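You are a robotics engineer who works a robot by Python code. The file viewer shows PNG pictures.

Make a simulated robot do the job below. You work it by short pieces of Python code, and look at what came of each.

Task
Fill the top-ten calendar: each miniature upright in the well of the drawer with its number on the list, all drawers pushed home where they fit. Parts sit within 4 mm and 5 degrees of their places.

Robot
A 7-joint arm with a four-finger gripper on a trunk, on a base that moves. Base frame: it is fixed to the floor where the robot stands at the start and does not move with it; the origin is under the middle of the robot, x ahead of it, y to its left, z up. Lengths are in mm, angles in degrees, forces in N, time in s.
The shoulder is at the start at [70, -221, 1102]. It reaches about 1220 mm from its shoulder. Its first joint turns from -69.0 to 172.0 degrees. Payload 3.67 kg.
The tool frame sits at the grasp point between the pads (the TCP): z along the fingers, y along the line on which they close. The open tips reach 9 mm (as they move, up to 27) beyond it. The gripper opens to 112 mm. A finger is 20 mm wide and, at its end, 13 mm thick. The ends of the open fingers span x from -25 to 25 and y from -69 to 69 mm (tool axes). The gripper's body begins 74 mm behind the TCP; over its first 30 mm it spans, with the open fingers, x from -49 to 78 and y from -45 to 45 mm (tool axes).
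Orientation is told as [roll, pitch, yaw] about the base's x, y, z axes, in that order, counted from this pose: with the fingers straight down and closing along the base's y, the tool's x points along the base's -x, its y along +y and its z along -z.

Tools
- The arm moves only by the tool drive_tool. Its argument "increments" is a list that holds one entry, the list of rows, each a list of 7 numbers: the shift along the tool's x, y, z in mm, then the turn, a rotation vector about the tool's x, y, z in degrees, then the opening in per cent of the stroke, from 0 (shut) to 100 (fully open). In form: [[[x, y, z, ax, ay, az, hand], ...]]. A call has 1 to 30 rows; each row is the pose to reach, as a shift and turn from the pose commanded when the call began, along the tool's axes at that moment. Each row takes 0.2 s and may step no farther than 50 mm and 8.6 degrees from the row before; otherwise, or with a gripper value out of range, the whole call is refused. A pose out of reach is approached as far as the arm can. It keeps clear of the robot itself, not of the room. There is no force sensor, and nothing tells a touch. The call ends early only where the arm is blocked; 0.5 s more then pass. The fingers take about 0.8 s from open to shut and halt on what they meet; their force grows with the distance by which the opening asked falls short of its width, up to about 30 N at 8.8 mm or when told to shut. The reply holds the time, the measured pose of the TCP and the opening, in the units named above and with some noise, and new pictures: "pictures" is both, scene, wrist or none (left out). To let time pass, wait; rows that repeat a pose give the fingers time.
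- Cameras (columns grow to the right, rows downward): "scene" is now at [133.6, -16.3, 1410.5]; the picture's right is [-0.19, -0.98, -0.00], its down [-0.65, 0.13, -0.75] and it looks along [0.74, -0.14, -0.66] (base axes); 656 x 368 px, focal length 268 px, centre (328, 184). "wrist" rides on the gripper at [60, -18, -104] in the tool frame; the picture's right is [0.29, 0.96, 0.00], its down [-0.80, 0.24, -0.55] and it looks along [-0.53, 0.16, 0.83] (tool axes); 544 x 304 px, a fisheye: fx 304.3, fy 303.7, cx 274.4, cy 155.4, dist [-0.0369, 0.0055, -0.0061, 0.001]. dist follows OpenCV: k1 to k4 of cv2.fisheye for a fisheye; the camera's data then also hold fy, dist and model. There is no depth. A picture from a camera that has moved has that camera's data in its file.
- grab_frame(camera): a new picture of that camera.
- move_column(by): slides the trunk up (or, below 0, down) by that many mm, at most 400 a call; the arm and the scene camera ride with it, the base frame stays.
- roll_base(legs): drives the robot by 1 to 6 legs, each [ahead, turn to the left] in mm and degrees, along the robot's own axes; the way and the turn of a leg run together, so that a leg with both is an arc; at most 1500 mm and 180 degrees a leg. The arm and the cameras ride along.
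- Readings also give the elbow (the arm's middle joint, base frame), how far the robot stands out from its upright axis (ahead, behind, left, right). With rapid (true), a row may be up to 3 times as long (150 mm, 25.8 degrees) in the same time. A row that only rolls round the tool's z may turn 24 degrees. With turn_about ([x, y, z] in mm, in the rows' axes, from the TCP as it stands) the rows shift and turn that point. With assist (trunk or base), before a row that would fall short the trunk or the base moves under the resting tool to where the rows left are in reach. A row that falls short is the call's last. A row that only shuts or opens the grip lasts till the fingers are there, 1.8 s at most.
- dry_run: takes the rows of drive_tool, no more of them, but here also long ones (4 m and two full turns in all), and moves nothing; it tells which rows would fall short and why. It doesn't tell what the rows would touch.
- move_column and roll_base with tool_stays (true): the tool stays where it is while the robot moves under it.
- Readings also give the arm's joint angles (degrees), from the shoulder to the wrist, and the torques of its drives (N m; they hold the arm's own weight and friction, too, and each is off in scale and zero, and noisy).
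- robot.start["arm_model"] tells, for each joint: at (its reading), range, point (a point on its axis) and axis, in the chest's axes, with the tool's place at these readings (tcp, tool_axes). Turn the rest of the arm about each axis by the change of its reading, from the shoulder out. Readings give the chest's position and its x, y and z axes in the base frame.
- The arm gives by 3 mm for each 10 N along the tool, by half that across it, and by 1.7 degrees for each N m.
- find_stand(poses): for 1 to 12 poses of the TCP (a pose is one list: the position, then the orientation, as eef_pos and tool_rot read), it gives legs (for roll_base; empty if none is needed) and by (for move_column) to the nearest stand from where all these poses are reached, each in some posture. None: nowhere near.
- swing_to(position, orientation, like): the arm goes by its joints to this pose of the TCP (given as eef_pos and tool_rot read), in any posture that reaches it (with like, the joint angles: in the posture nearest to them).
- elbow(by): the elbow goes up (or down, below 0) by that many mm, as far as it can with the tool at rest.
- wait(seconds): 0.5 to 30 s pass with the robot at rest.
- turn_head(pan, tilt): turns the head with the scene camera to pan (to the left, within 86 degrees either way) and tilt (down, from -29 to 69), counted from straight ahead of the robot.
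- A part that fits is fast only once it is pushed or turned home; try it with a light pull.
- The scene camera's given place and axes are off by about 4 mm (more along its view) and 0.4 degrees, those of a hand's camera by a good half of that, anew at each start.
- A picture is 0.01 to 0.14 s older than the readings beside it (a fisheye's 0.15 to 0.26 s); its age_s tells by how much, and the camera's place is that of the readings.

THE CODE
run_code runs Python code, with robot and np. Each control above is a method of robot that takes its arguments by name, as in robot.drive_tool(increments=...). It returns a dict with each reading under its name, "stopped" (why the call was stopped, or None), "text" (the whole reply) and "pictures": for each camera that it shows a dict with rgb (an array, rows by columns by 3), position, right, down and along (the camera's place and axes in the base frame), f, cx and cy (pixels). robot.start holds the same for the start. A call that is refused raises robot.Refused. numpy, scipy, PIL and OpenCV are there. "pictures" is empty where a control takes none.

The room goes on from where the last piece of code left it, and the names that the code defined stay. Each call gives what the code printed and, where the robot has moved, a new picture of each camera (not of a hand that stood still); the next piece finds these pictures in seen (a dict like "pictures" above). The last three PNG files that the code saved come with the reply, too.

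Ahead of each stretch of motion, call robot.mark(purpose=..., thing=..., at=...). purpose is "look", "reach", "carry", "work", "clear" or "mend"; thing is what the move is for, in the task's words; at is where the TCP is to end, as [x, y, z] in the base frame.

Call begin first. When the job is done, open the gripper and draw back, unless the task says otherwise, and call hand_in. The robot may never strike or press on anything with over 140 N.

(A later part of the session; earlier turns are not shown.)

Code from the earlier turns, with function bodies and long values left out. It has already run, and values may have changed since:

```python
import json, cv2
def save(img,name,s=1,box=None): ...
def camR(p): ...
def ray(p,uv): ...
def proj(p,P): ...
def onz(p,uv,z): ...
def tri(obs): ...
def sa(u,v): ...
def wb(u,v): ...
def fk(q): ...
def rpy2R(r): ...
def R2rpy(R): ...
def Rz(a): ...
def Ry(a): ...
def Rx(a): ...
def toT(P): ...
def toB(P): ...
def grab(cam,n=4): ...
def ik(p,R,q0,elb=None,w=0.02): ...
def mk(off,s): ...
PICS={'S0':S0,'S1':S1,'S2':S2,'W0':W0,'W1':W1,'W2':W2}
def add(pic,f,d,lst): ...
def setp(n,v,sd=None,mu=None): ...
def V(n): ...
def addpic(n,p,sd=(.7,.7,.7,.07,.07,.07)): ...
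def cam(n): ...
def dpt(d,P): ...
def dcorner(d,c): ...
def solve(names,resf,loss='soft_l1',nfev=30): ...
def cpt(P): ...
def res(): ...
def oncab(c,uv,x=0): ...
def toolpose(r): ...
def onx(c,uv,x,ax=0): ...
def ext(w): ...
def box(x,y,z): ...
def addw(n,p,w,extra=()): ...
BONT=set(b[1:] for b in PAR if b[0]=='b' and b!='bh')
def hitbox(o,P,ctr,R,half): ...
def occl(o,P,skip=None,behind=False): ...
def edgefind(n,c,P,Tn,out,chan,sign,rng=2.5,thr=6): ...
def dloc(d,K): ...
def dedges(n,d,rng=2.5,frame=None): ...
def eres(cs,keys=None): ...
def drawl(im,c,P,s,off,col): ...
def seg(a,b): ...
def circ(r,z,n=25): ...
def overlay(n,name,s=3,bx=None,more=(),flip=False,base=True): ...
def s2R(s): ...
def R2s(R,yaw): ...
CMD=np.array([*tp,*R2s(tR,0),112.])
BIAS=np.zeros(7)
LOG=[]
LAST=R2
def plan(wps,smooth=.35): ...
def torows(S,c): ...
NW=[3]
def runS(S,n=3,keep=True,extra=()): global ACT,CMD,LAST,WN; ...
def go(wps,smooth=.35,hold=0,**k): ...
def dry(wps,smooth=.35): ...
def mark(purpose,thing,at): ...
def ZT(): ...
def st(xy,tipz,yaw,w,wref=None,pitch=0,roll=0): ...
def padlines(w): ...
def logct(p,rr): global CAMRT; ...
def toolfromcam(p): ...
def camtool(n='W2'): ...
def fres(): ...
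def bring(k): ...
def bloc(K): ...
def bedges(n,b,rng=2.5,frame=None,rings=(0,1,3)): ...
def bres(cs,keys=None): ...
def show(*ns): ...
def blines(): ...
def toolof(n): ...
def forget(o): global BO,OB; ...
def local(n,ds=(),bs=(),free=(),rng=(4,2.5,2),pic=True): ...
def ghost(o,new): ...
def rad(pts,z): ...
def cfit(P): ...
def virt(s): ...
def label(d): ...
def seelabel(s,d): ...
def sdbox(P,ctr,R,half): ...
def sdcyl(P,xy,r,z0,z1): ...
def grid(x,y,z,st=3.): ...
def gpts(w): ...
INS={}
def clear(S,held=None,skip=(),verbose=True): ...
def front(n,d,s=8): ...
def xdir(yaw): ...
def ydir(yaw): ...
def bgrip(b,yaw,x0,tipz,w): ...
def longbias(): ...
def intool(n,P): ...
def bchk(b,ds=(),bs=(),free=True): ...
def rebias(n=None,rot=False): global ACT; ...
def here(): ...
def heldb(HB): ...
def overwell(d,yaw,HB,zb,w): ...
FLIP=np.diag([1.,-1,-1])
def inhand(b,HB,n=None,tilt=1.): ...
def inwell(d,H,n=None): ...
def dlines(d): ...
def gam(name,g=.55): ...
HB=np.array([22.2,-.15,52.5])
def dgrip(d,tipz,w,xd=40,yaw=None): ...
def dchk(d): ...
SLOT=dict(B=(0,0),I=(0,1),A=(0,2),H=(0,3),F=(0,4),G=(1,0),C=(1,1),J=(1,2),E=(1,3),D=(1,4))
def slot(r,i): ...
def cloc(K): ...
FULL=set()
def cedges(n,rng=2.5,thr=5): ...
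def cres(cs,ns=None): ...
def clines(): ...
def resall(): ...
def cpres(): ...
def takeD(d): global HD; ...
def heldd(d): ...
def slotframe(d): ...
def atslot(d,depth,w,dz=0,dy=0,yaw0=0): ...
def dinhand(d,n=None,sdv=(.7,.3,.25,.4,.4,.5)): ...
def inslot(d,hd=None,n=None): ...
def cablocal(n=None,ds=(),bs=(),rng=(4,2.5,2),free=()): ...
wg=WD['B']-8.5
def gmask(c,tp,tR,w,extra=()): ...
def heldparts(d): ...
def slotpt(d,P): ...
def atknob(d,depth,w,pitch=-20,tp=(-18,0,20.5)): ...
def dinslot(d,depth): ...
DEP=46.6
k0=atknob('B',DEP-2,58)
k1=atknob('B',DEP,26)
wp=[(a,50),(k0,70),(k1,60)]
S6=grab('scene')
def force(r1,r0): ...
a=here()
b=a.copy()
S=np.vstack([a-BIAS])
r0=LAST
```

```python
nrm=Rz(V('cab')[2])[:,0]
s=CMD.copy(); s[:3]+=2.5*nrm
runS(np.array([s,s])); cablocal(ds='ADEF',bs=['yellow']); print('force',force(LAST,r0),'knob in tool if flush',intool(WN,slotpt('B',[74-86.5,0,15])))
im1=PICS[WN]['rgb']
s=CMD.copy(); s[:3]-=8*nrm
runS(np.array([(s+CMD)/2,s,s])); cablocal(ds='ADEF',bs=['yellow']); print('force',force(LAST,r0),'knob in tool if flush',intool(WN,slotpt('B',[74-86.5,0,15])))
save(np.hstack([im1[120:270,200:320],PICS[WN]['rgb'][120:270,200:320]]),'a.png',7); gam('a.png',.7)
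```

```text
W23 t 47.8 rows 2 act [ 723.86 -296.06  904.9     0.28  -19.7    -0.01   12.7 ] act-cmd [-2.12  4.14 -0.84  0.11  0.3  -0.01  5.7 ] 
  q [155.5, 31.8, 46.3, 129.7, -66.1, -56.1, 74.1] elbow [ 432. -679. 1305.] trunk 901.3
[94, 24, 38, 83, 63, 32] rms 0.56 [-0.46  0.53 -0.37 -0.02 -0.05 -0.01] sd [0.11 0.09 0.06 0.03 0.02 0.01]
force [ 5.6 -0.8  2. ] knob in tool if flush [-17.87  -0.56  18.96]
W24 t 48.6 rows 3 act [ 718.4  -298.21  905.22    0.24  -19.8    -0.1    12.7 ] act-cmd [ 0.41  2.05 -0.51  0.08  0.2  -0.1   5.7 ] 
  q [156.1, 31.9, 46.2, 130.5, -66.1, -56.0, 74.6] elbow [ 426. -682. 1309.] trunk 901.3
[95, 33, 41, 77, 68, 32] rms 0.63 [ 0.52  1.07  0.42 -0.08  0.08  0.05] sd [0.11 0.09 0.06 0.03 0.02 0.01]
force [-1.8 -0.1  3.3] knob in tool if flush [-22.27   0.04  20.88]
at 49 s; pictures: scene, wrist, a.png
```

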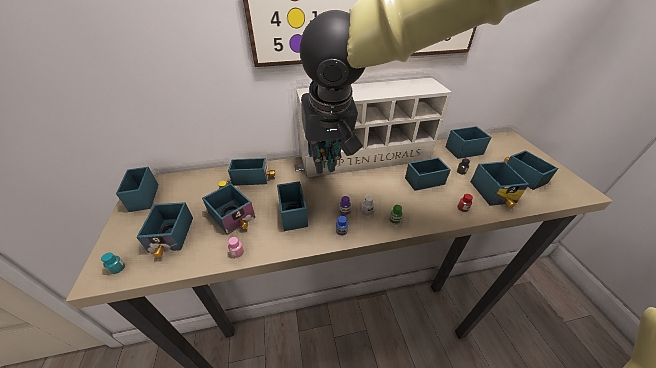

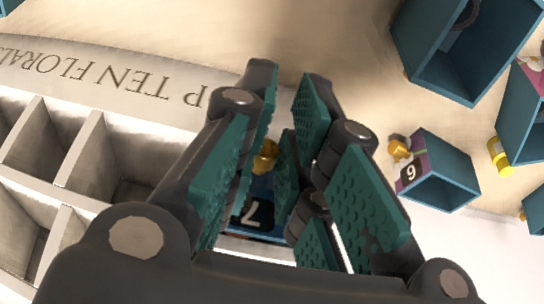

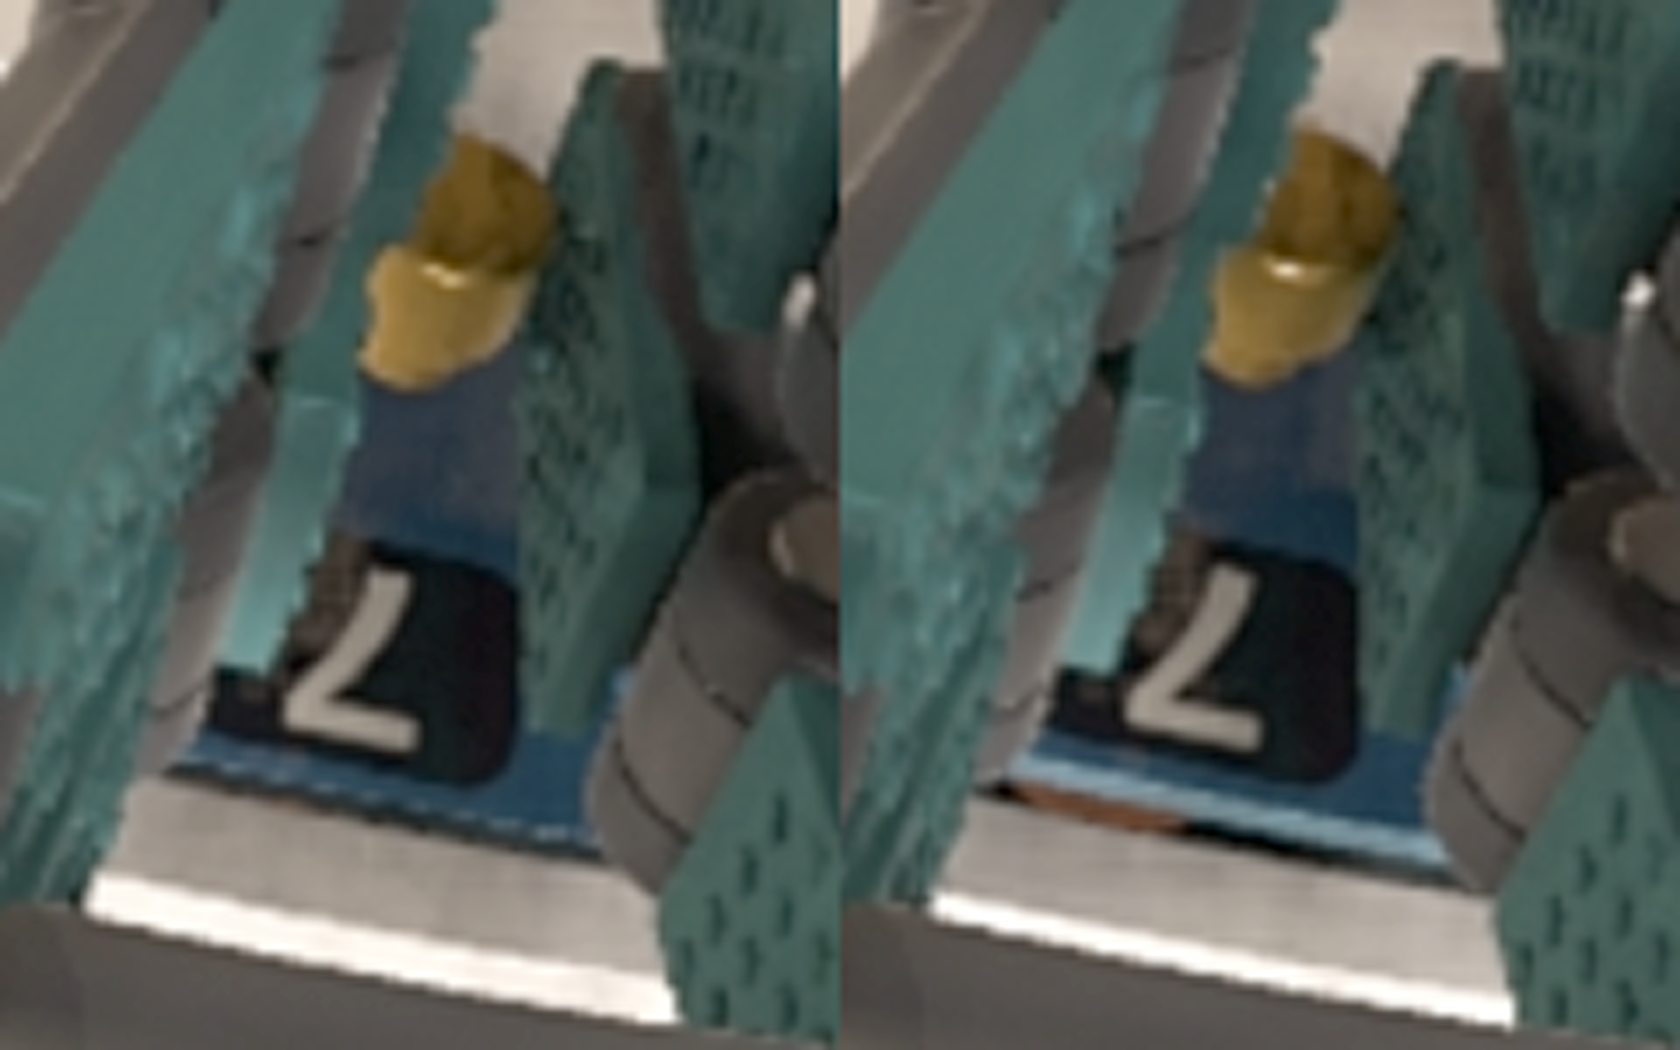

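```python
for i in range(20,25):
    c,a,r=LOG[i-3]; tp,tR=toolof('W%d'%i); print(i,r['joint torques'],'true-cmd',tp-c[:3],'tcp',tp,'F',force(r,r0))
for n in ('W20','W21','W22','W23','W24'):
    c=cam(n); im=PICS[n]['rgb']
    # depth at which the label's outline fits best
    print(n,intool(n,slotpt('B',[0,0,40])))
def faceview(n,d,depth,s=8):
    c=cam(n); u,v=np.meshgrid(np.arange(32,-32,-1/s),np.arange(62,-6,-1/s)); y0,y1,z0,z1=slot(*SLOT[d])
    P=cpt(np.stack([depth-74+0*u,(y0+y1)/2+u,z0+v],-1).reshape(-1,3)); uv=proj(c,P).reshape(*u.shape,2).astype(np.float32)
    im=cv2.remap(c['rgb'],uv[...,0],uv[...,1],cv2.INTER_CUBIC); return (255*(im/255.)**.7).astype(np.uint8)
save(np.hstack([faceview(n,'B',74) for n in ('W22','W23','W24')]),'a.png')
```

```text
20 [27.85, -4.93, 14.41, -12.41, -0.4, 0.19, -0.26] true-cmd [1.67 3.21 0.25] tcp [ 697.55 -297.22  905.98] F [-1.3 -0.1  1.7]
21 [27.45, -5.54, 13.79, -12.01, -0.51, 0.26, -0.09] true-cmd [ 1.41  3.08 -0.64] tcp [ 697.3  -297.35  905.09] F [0. 0. 0.]
22 [28.98, -5.45, 13.18, -15.06, -1.56, 0.32, -0.06] true-cmd [-1.88  2.98  0.07] tcp [ 721.6  -297.24  905.81] F [ 4.8 -1.2  1.9]
23 [29.55, -5.22, 13.23, -14.86, -1.72, 0.46, -0.22] true-cmd [-1.94  3.67 -0.11] tcp [ 724.05 -296.53  905.63] F [ 5.6 -0.8  2. ]
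24 [29.53, -5.47, 14.73, -12.3, -0.46, 0.21, -0.2] true-cmd [1.25 3.09 0.15] tcp [ 719.23 -297.17  905.88] F [-1.8 -0.1  3.3]
W20 [-62.86   0.08   9.17]
W21 [-63.42   0.35   8.34]
W22 [-40.32   0.17   0.75]
W23 [-38.07  -0.53  -0.35]
W24 [-42.52   0.09   1.61]
at 49 s; pictures: a.png
```

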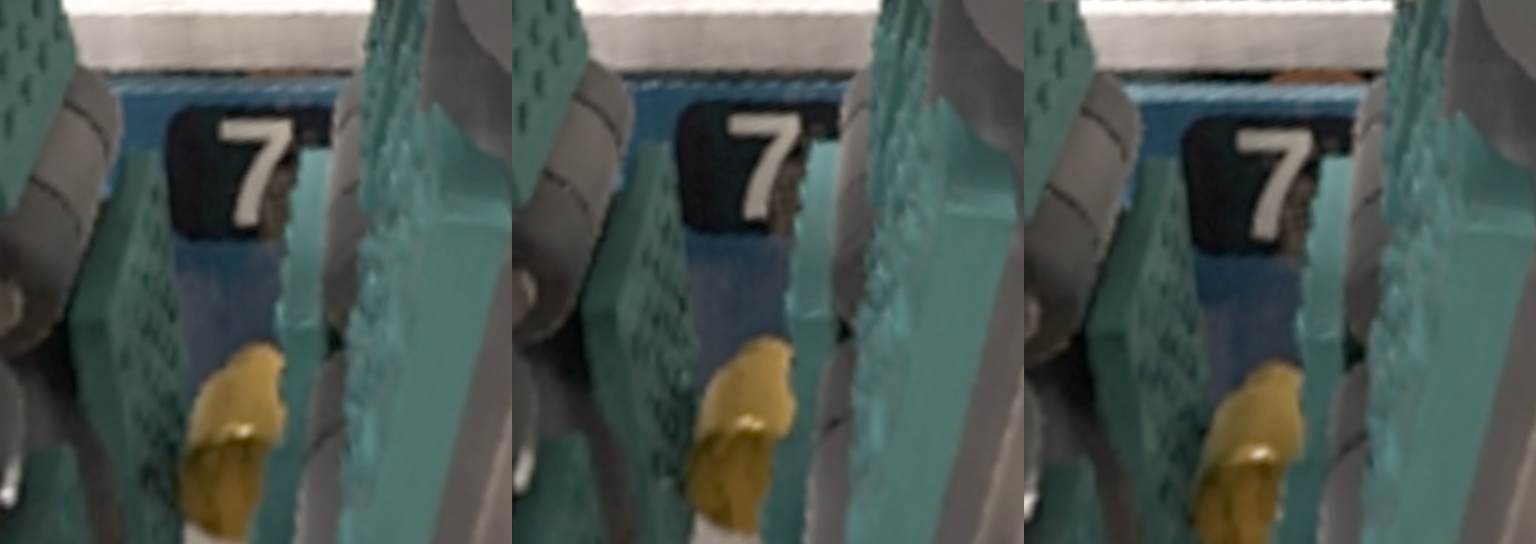

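```python
s=CMD.copy(); s[:3]+=12*nrm
runS(np.linspace(CMD,s,5)[1:]); cablocal(ds='ADEF',bs=['yellow']); print('force',force(LAST,r0),LAST['joint torques'],'knob in tool if flush',intool(WN,slotpt('B',[74-86.5,0,15])),toolof(WN)[0]-CMD[:3])
save(np.hstack([faceview(n,'B',74) for n in ('W22','W23',WN)]),'a.png')
```

```text
W25 t 49.5 rows 4 act [ 726.81 -298.25  904.69    0.25  -19.51   -0.02   12.7 ] act-cmd [-3.18  1.92 -1.04  0.09  0.49 -0.02  5.7 ] 
  q [155.5, 31.6, 45.9, 129.2, -65.7, -56.0, 73.4] elbow [ 431. -680. 1308.] trunk 901.3
[93, 18, 35, 84, 61, 32] rms 0.56 [ 0.22  0.47 -0.51 -0.07  0.06 -0.03] sd [0.11 0.09 0.06 0.03 0.02 0.01]
force [12.5 -0.4  3.7] [29.7, -4.82, 14.09, -18.74, -3.07, 1.04, -0.11] knob in tool if flush [-15.52   0.74  17.87] [-3.32  2.31 -0.29]
at 50 s; pictures: scene, wrist, a.png
```

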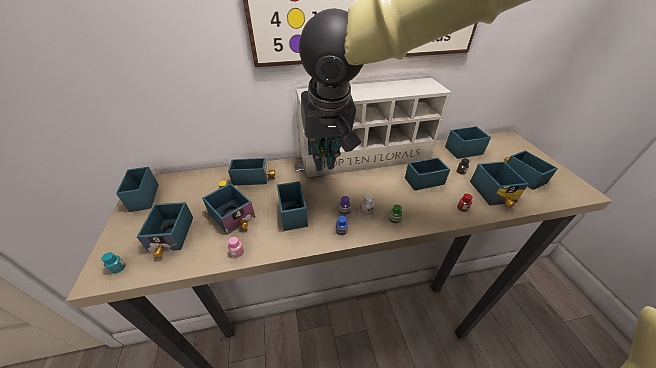

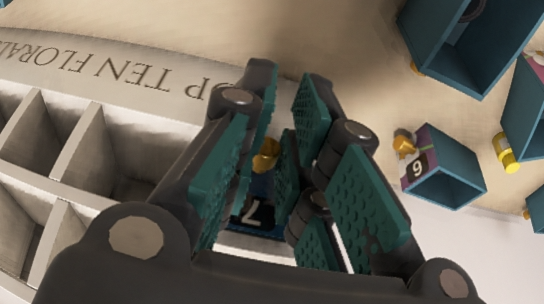

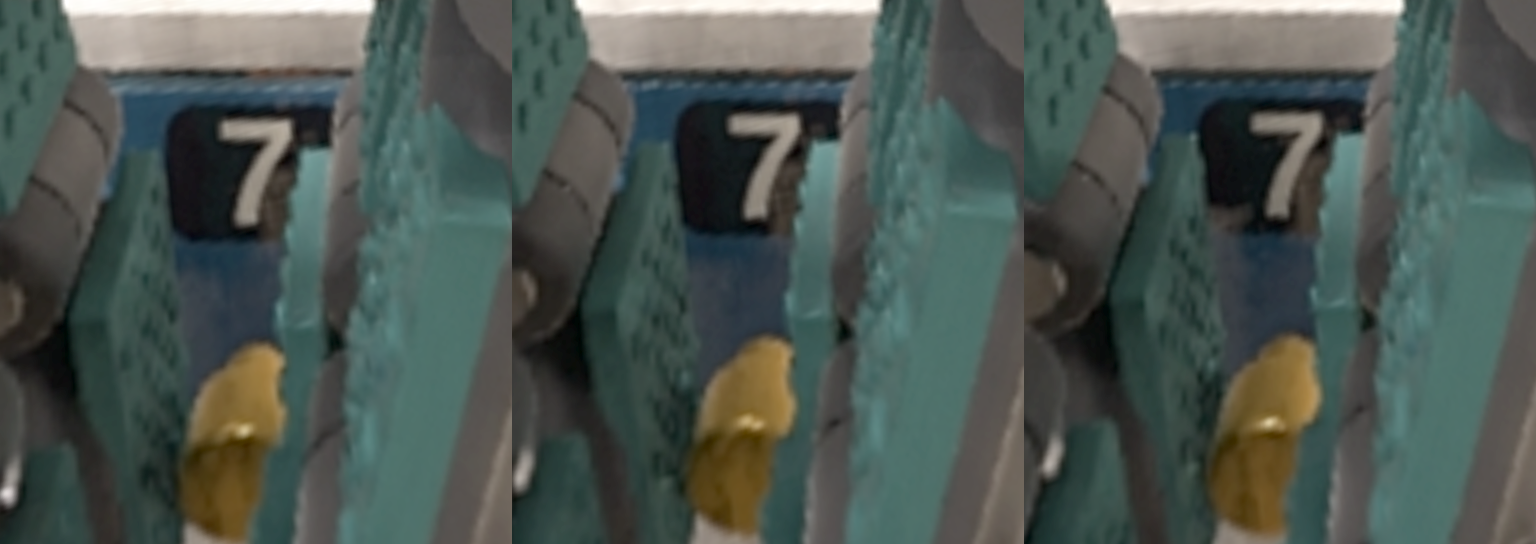

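```python
s=CMD.copy(); s[:3]-=8*nrm
runS(np.array([(s+CMD)/2,s,s])); cablocal(ds='ADEF',bs=['yellow']); print('force',force(LAST,r0),LAST['joint torques'],toolof(WN)[0]-CMD[:3])
save(np.hstack([faceview(n,'B',74) for n in ('W24','W25',WN)]),'a.png')
```

```text
W26 t 50.3 rows 3 act [ 724.3  -298.05  904.7     0.13  -20.15   -0.04   12.7 ] act-cmd [ 2.31  2.18 -1.04 -0.03 -0.15 -0.04  5.7 ] 
  q [156.1, 31.5, 45.7, 130.0, -66.4, -55.4, 74.4] elbow [ 427. -680. 1307.] trunk 901.4
[94, 17, 32, 83, 62, 32] rms 0.57 [ 0.08  1.06  1.12 -0.04  0.09 -0.01] sd [0.11 0.09 0.06 0.03 0.02 0.01]
force [-2.5  0.1 -0.5] [27.95, -5.51, 13.35, -10.32, -0.03, 0.13, -0.06] [ 3.75  2.9  -0.83]
at 50 s; pictures: scene, wrist, a.png
```

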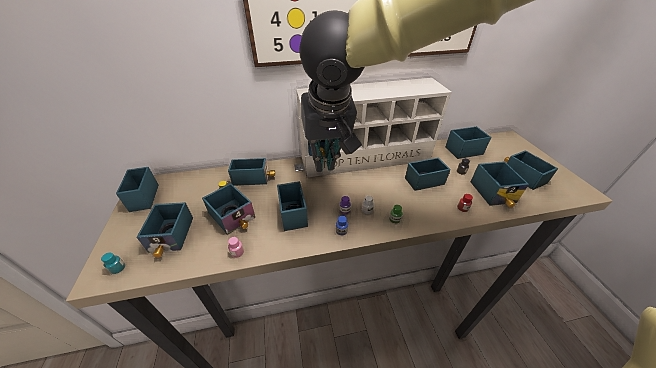

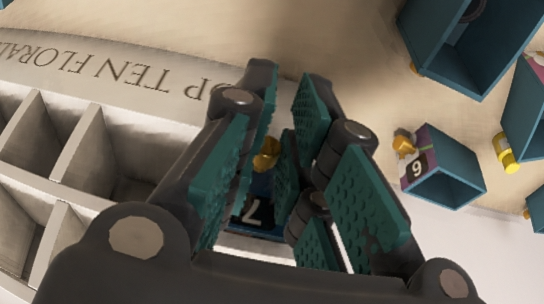

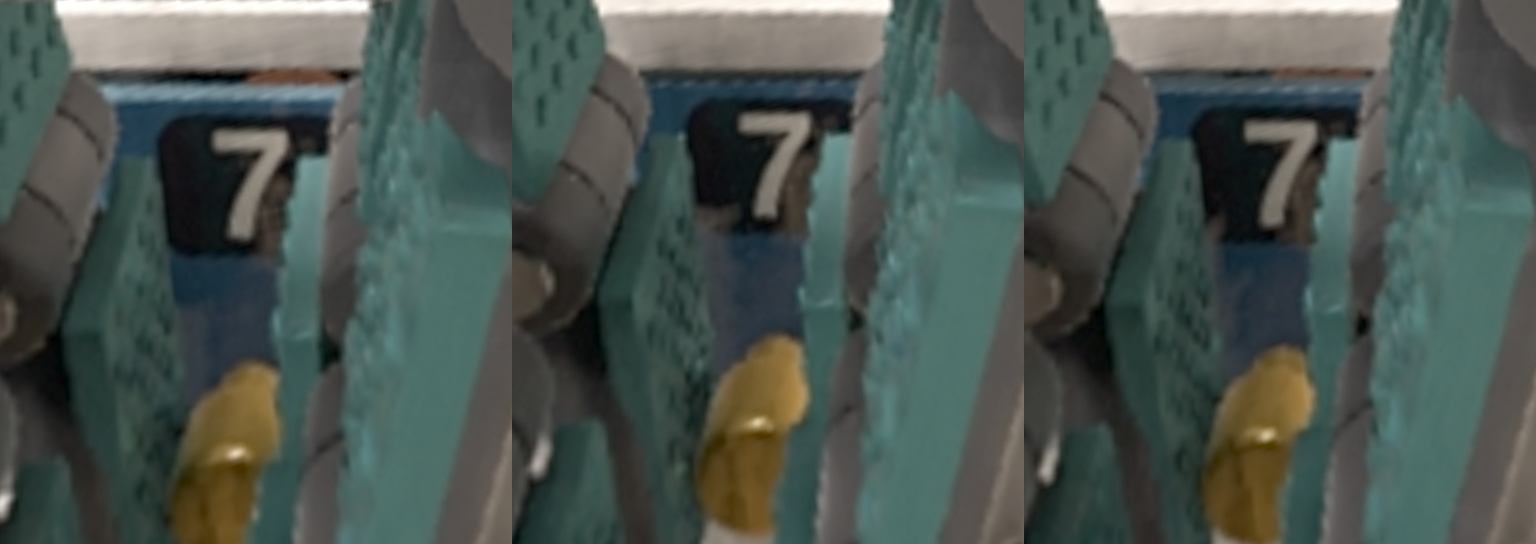

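```python
s=CMD.copy(); s[:3]-=2.5*nrm
runS(np.array([s,s])); cablocal(ds='ADEF',bs=['yellow']); print('force',force(LAST,r0),LAST['joint torques'],toolof(WN)[0]-CMD[:3])
save(np.hstack([faceview(n,'B',74) for n in ('W24','W26',WN)]),'a.png')
```

```text
W27 t 51.1 rows 2 act [ 720.54 -298.4   904.22    0.18  -19.83    0.02   12.7 ] act-cmd [ 1.05  1.85 -1.52  0.01  0.17  0.02  5.7 ] 
  q [155.8, 31.9, 46.3, 130.4, -66.4, -56.0, 74.7] elbow [ 426. -684. 1309.] trunk 901.8
[91, 27, 39, 77, 64, 32] rms 0.55 [ 0.79  1.13  0.29 -0.05  0.05 -0.04] sd [0.11 0.09 0.06 0.03 0.02 0.01]
force [-1.4 -0.5  1.9] [28.01, -4.9, 14.33, -12.31, -0.4, 0.1, -0.06] [ 1.73  3.05 -0.81]
at 51 s; pictures: scene, wrist, a.png
```

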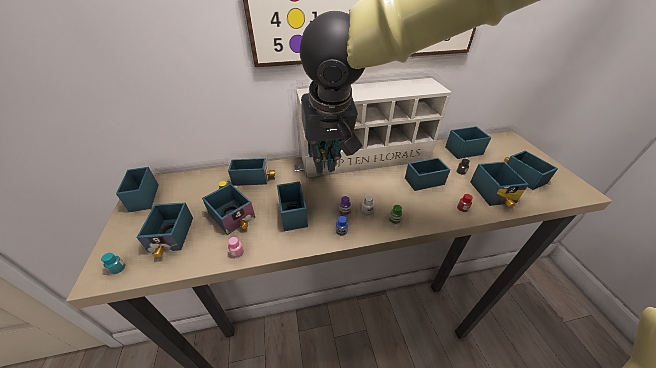

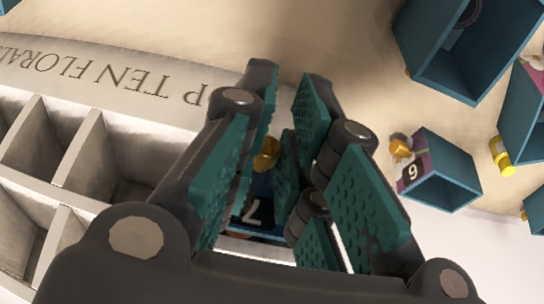

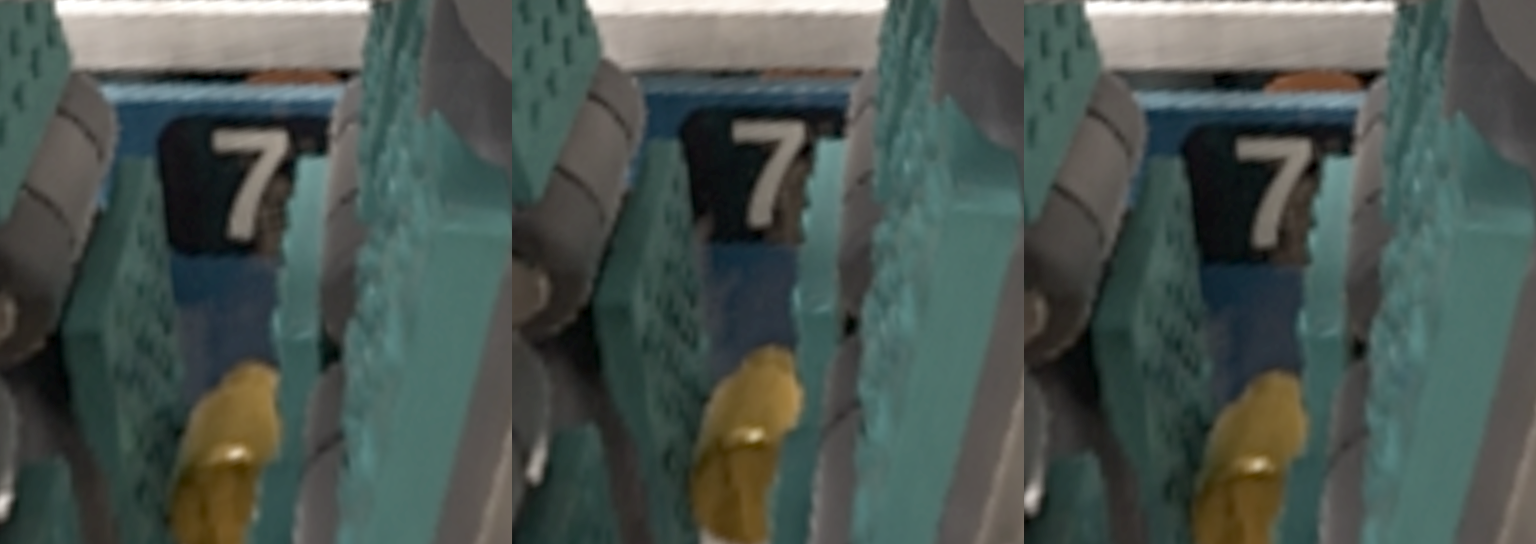

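```python
s=CMD.copy(); s[:3]+=11.5*nrm; s[6]=3
runS(np.vstack([np.linspace(CMD,s,4)[1:],s])); print('force',force(LAST,r0)); cablocal(ds='ADEF',bs=['yellow']); n1=WN
s=CMD.copy(); s[:3]-=5.5*nrm
runS(np.array([s,s])); cablocal(ds='ADEF',bs=['yellow']); print('force',force(LAST,r0),LAST['joint torques'],toolof(WN)[0]-CMD[:3])
save(np.hstack([faceview(n,'B',74) for n in ('W25',n1,WN)]),'a.png')
```

```text
W28 t 52.0 rows 4 act [ 727.38 -297.6   905.32    0.19  -19.41   -0.02   12.7 ] act-cmd [-3.6   2.57 -0.41  0.03  0.59 -0.02  9.7 ] 
  q [155.3, 31.6, 46.1, 129.2, -65.7, -56.2, 73.5] elbow [ 434. -680. 1308.] trunk 902.8
force [12.4 -0.1  2.7]
[95, 15, 33, 86, 61, 33] rms 0.51 [ 0.04  0.04  0.18 -0.07 -0.01  0.01] sd [0.11 0.09 0.06 0.03 0.02 0.01]
W29 t 52.6 rows 2 act [ 726.29 -297.55  904.45    0.09  -19.83    0.15   12.7 ] act-cmd [ 0.8   2.66 -1.29 -0.07  0.17  0.15  9.7 ] 
  q [155.7, 31.6, 45.9, 129.7, -66.3, -55.7, 74.1] elbow [ 429. -680. 1307.] trunk 901.6
[97, 17, 31, 85, 62, 32] rms 0.54 [-0.15  0.8   0.38 -0.04  0.02 -0.13] sd [0.11 0.09 0.06 0.03 0.02 0.01]
force [-2.3  0.1  1.4] [29.31, -5.27, 14.04, -10.66, -0.25, 0.21, -0.12] [ 1.64  2.82 -0.8 ]
at 53 s; pictures: scene, wrist, a.png
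```

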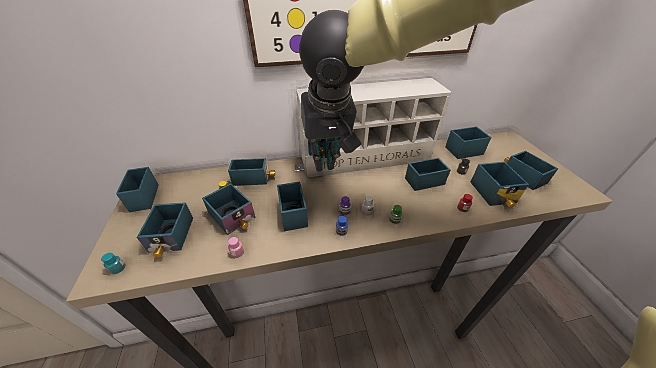

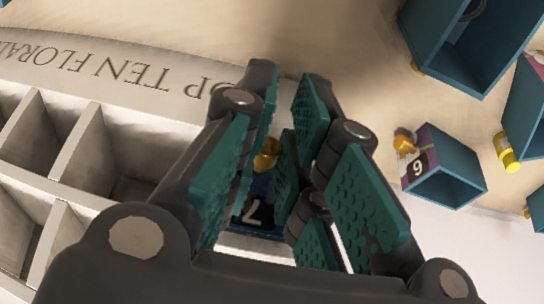

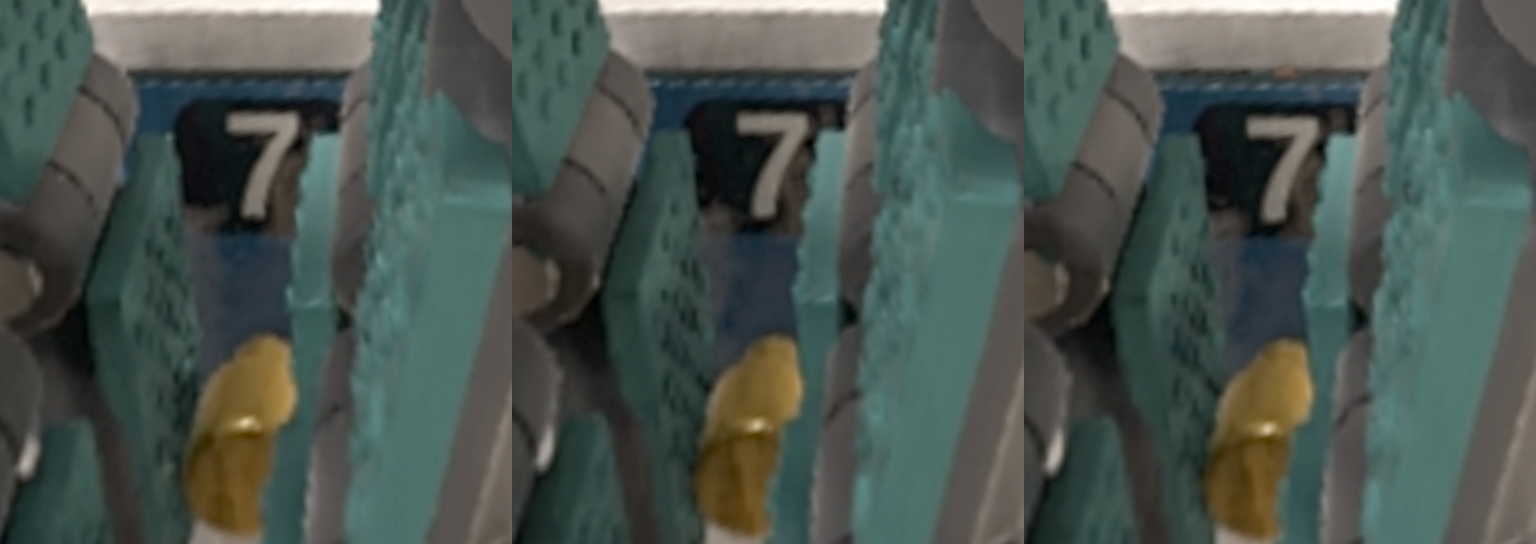

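```python
INS['B']=slotpt('B',[-9,0,15]); FULL.add(SLOT['B'])
rebias(); BIAS[:3]=[1.3,2.9,-.5]
a=here(); a[6]=28; mark('clear','drawer 7',a[:3]-30*nrm)
runS(np.array([a-BIAS]),n=1); nB=WN
b=a.copy(); b[:3]-=30*nrm; b[2]+=6
yawI=V('dI')[2]-180
wp=[(b,100),(bgrip('blue',yawI,0,56,28),150),(bgrip('blue',yawI,0,42,28),70)]
clear(plan(wp)); clear(bgrip('blue',yawI,0,26,28)-BIAS)
mark('reach','Iris miniature (blue)',bgrip('blue',yawI,0,26,28))
go(wp)
cablocal(ds='FG',bs=['blue','violet','white','green']); bchk('blue',ds='FG',bs=['violet','white','green'])
overlay(WN,'a.png',3,more=clines()+dinslot('B',74.5))
S7=grab('scene'); overlay(S7,'b.png',10,(280,80,460,200),more=dinslot('B',74.5),base=False)
```

```text
bias [ 1.64  2.82 -0.8   0.06  0.11  0.06]
W30 t 53.2 rows 1 act [ 725.82 -298.76  903.83    0.27  -19.83    0.05   28.  ] act-cmd [ 0.33  1.44 -1.91  0.11  0.17  0.05  0.  ] 
  q [155.8, 31.7, 45.8, 129.8, -66.3, -55.6, 74.2] elbow [ 429. -679. 1307.] trunk 901.6
clearance {'cab': (5.8, 0), 'knobB': (6.6, 0), 'violet': (19.1, 7), 'blue': (11.9, 7)}
clearance {'violet': (14.2, 0), 'blue': (6.1, 0)}
W31 t 55.3 rows 8 act [ 594.08 -304.98  887.15   -3.43    0.16   -0.08   28.  ] act-cmd [-0.21  2.31 -0.99  0.23  0.16 -0.08  0.  ] 
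  q [156.3, 36.1, 50.0, 136.4, -46.4, -64.5, 73.0] elbow [ 417. -712. 1292.] trunk 901.5
[21, 6, 69, 30, 13, 0, 48] rms 0.67 [-0.08  1.57  0.71 -0.1  -0.02  0.03] sd [0.13 0.14 0.14 0.04 0.04 0.03]
[[6, 69, 31, 13, 0, 48]] rms 0.53 {'pW31': array([-0.09,  1.6 ,  0.74, -0.09, -0.02,  0.02]), 'bblue': array([ 595.57, -304.38])}
blue moved [-0.02  0.  ] cap top in tool [ 0.36  0.29 34.9 ] tips z 41.86673937230614
at 55 s; pictures: scene, wrist, a.png, b.png
```

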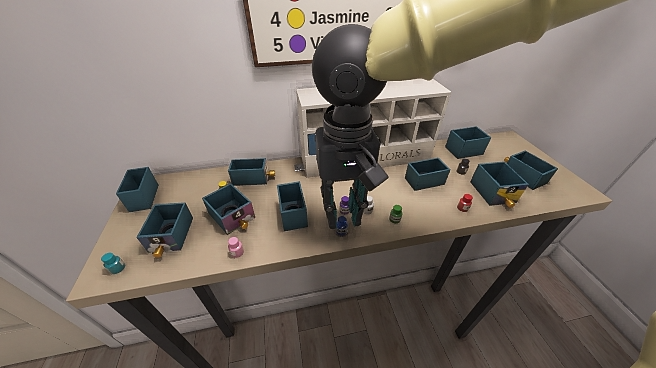

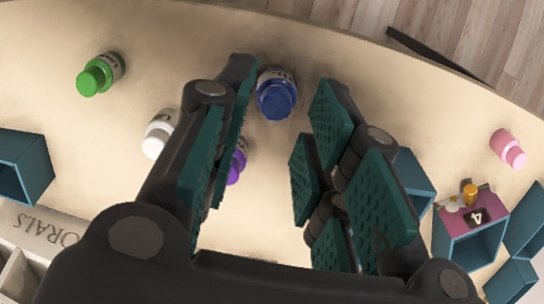

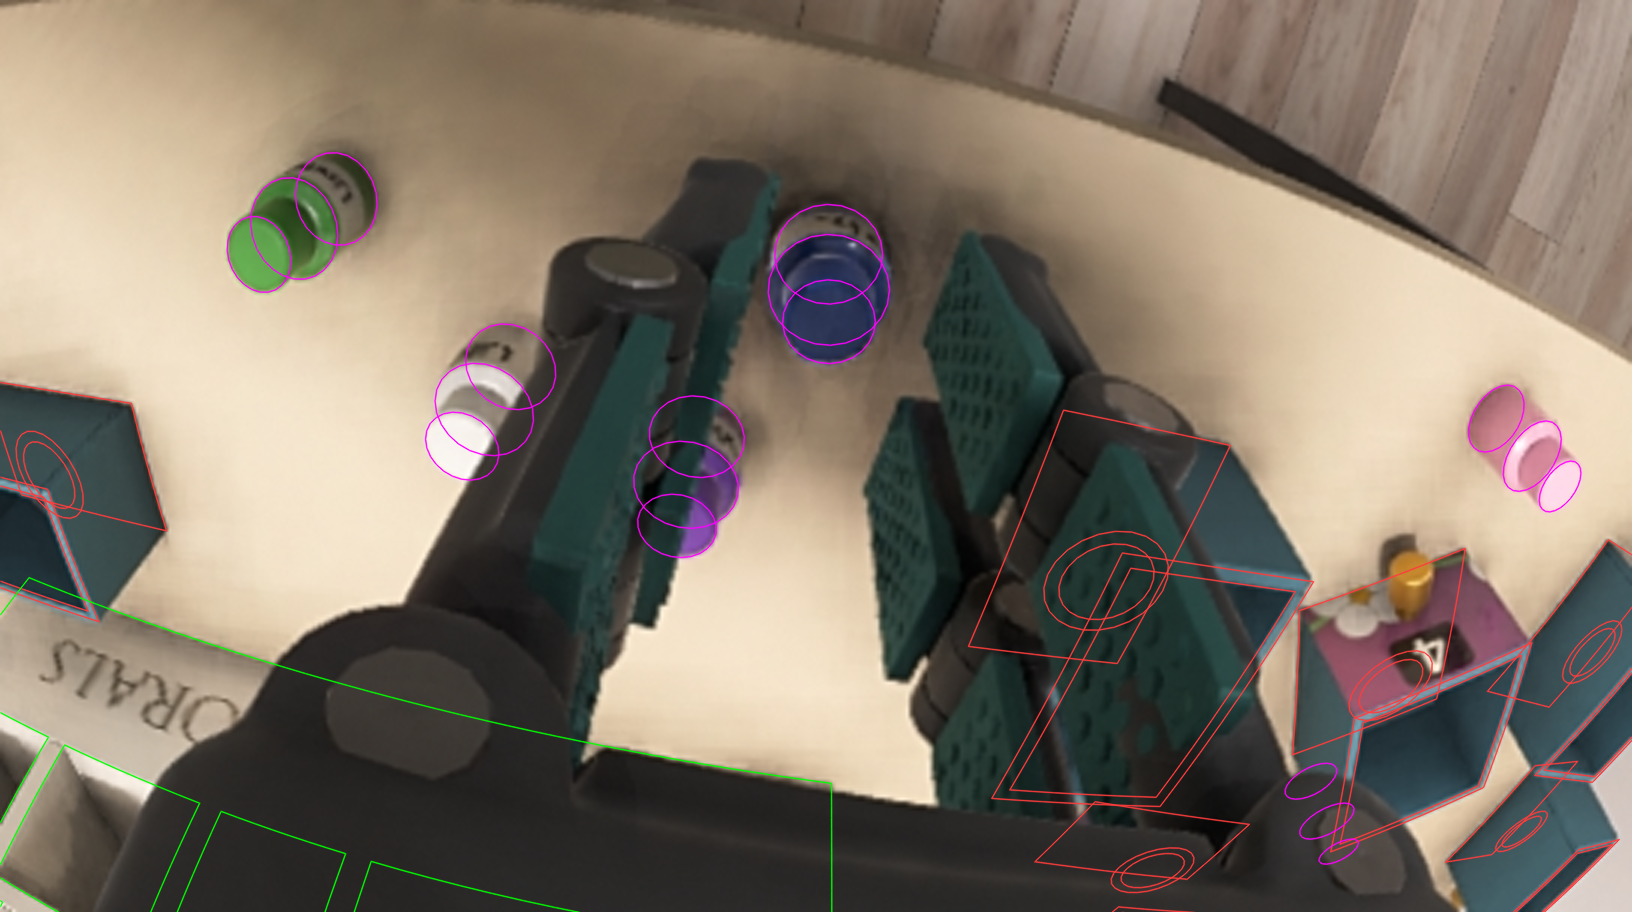

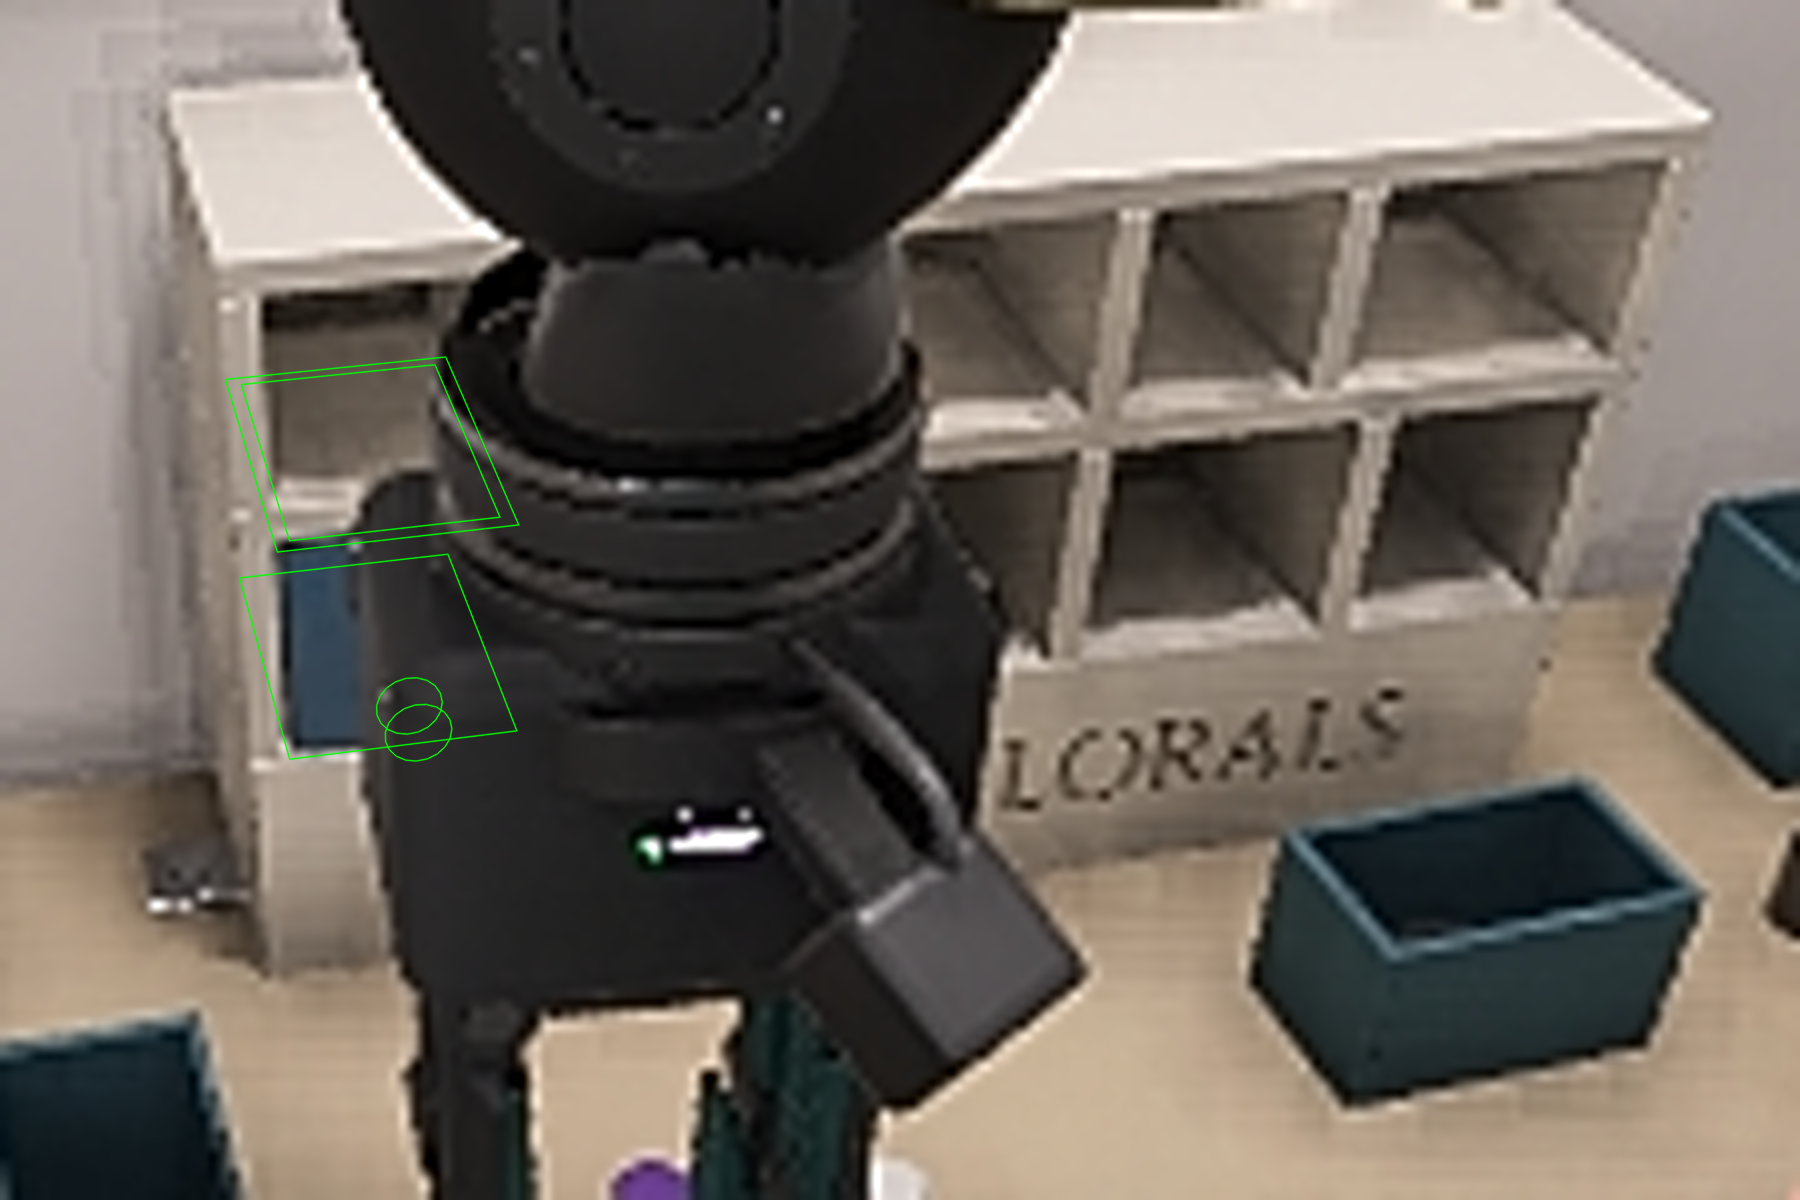

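```python
def pick(b,yaw,x0,wg,ds=(),bs=(),tipz=25.8,w=28):
    rebias(); g=bgrip(b,yaw,x0,tipz,w); go([(g,45)],smooth=.25); old=V('b'+b).copy()
    k=bedges(WN,b,3); bchk(b,ds=ds,bs=bs); p=intool(WN,[*V('b'+b),ZT()+V('bh')[0]])
    if k<12 or abs(p[0]-x0)>2.5 or abs(p[1])>2.5 or not 16.5<p[2]<22: overlay(WN,'a.png',3); raise RuntimeError('not as expected')
    rebias(); a=here()
    if x0 and abs(p[0]-x0)>.8: a[:2]+=(p[0]-x0)*xdir(yaw)
    a[6]=wg; runS(np.array([a,a])-BIAS)
    local(WN,ds=ds,bs=bs,rng=(4,2.5,2))
    global HB
    HB=intool(WN,[*V('b'+b),ZT()]); HB[1]=0
    if not x0: HB[0]=0
    ghost(b,b+'0'+str(NW[0])); BONT.discard(b)
    H,ls=inhand(b,HB); overlay(WN,'a.png',8,(190,20,390,170),more=ls,base=False); gam('a.png',.7); return H
H=pick('blue',yawI,0,3,ds='FGD',bs=['white','green','pink'])
```

```text
bias [ 1.66  2.62 -0.63  0.2   0.07 -0.05]
W32 t 56.3 rows 4 act [ 594.28 -303.67  871.57   -3.53    0.14   -0.07   28.  ] act-cmd [ 0.38  3.34 -0.51  0.13  0.14 -0.07  0.  ] 
  q [155.5, 35.2, 49.0, 137.1, -47.6, -62.6, 73.8] elbow [ 420. -706. 1294.] trunk 901.5
[[6, 56, 38, 32, 0, 48, 48]] rms 0.47 {'pW32': array([-0.16,  1.52,  0.43, -0.06,  0.02, -0.02]), 'bblue': array([ 595.55, -304.38])}
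blue moved [-0.02  0.  ] cap top in tool [ 0.25 -0.96 19.51] tips z 26.47452358621956
bias [ 1.98  3.58  0.04  0.15  0.08 -0.05]
W33 t 57.3 rows 2 act [ 594.27 -304.12  871.59   -3.53    0.13   -0.03   11.8 ] act-cmd [ 0.37  2.89 -0.49  0.13  0.13 -0.03  8.8 ] 
  q [155.5, 35.3, 49.0, 137.1, -47.7, -62.6, 73.7] elbow [ 420. -707. 1294.] trunk 901.5
[[13, 54, 38, 12, 48, 48]] rms 0.66 {'pW33': array([-0.14,  1.8 ,  1.33, -0.06,  0.02, -0.02])}
Traceback (most recent call last):
  File "code48", line 15, in <module>
    H=pick('blue',yawI,0,3,ds='FGD',bs=['white','green','pink'])
  File "code48", line 14, in pick
    H,ls=inhand(b,HB); overlay(WN,'a.png',8,(190,20,390,170),more=ls,base=False); gam('a.png',.7); return H
         ~~~~~~^^^^^^
  File "code28", line 10, in inhand
    k=bedges(n,b,g,fr(x)); K,uv,nn=BED.pop((n,b))
                                   ~~~~~~~^^^^^^^
KeyError: ('W33', 'blue')
at 57 s; pictures: scene, wrist
```

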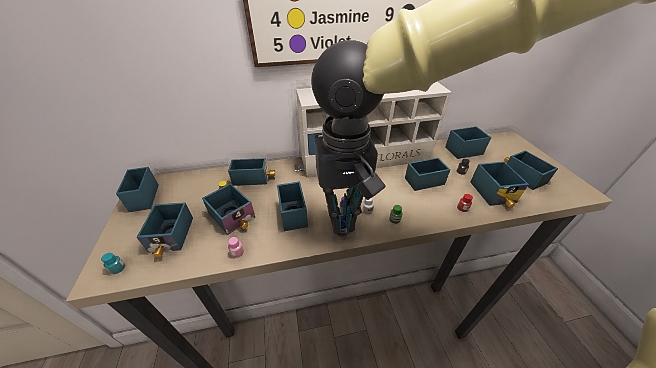

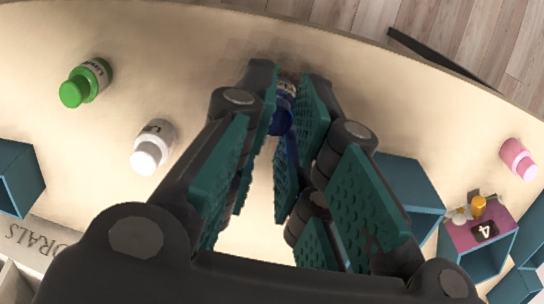

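```python
def hlines(H,n=None):
    tp,tR=toolof(n or WN); return [(l@FLIP+H)@tR.T+tp for l in blines()]
print(HB); HB[2]=52.4
overlay(WN,'a.png',12,(230,50,340,160),more=hlines(HB),base=False); gam('a.png',.6)
```

```text
[ 0.    0.   52.31]
at 57 s; pictures: a.png
```

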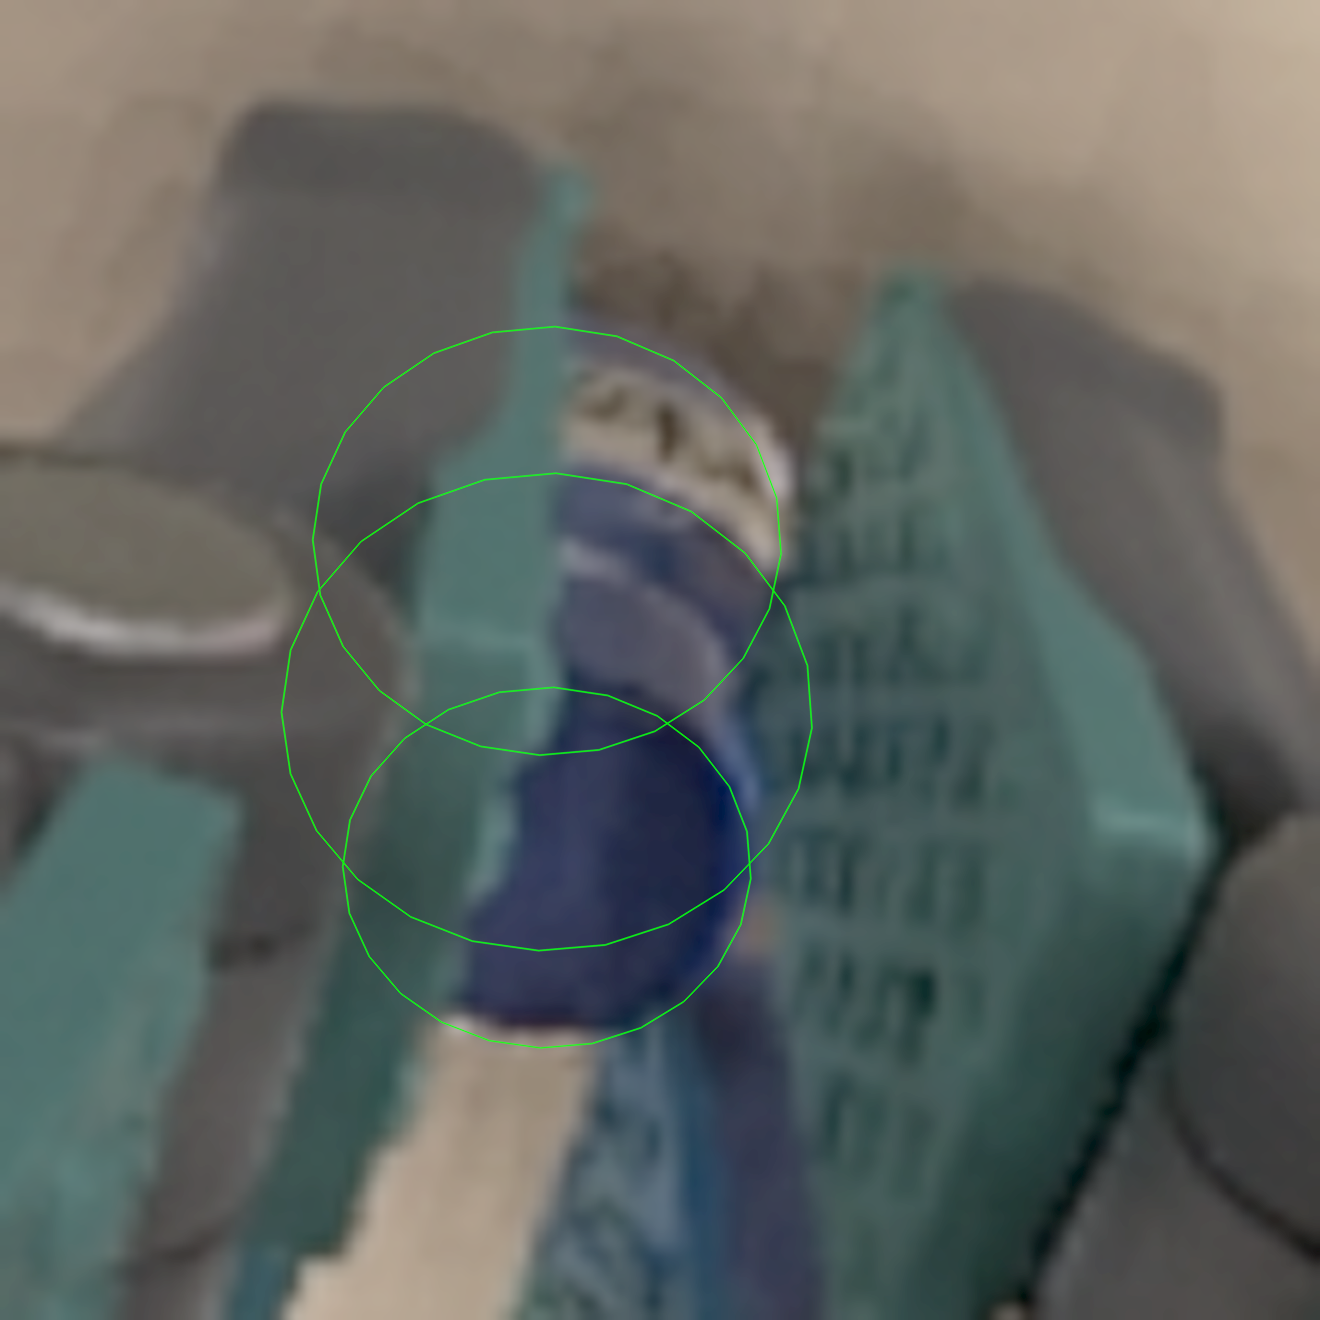

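```python
HB=np.array([.5,.1,52.4])
for dx,dy in [(-40,0),(-40,30),(-40,45),(-30,55),(-40,60),(-20,60),(-45,75),(0,0)]:
    s=overwell('I',yawI,HB,60,12); s[:2]+=[dx,dy]; print(dx,dy,round(seelabel(s,'I')))
```

```text
-40 0 0
-40 30 0
-40 45 237
-30 55 208
-40 60 230
-20 60 177
-45 75 230
0 0 100
at 57 s; pictures: none, as the robot has not moved
```

```python
def liftto(tipz,newbias=None):
    a=here(); a[2]=ZT()+tipz+ext(15); a[6]=CMD[6]
    if newbias is not None: old=BIAS[:3].copy(); BIAS[:3]=newbias; a[:3]+=BIAS[:3]-old
    return a
def wide(S,w): S=S.copy(); S[:,6]=w; return S
rebias(); a=liftto(80,[1.3,2.8,-.5])
s=overwell('I',yawI,HB,60,3); s[:2]+=[-30,55]
wp=[(a,150),(s,220)]
clear(wide(plan(wp),12),heldb(HB)); dry(wp)
mark('carry','Iris miniature (blue) to the well of drawer 2',overwell('I',yawI,HB,3,3))
go(wp,extra=[heldb(HB)])
overlay(WN,'a.png',3,more=clines())
```

```text
bias [ 2.68  3.33 -0.54  0.16  0.08 -0.01]
clearance {'violet': (17.3, 0), 'table': (8.0, 0), 'green': (24.1, 4), 'I': (16.5, 10)}
11 rows
every row is in reach
W34 t 60.0 rows 11 act [ 603.72 -594.67  930.23   -3.49    0.12    0.04   11.8 ] act-cmd [ 1.87 -1.6  -1.9   0.17  0.12  0.04  8.8 ] 
  q [154.7, 78.4, 55.6, 130.6, -61.7, -104.8, 54.4] elbow [ 287. -929. 1015.] trunk 901.7
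at 60 s; pictures: scene, wrist, a.png
```

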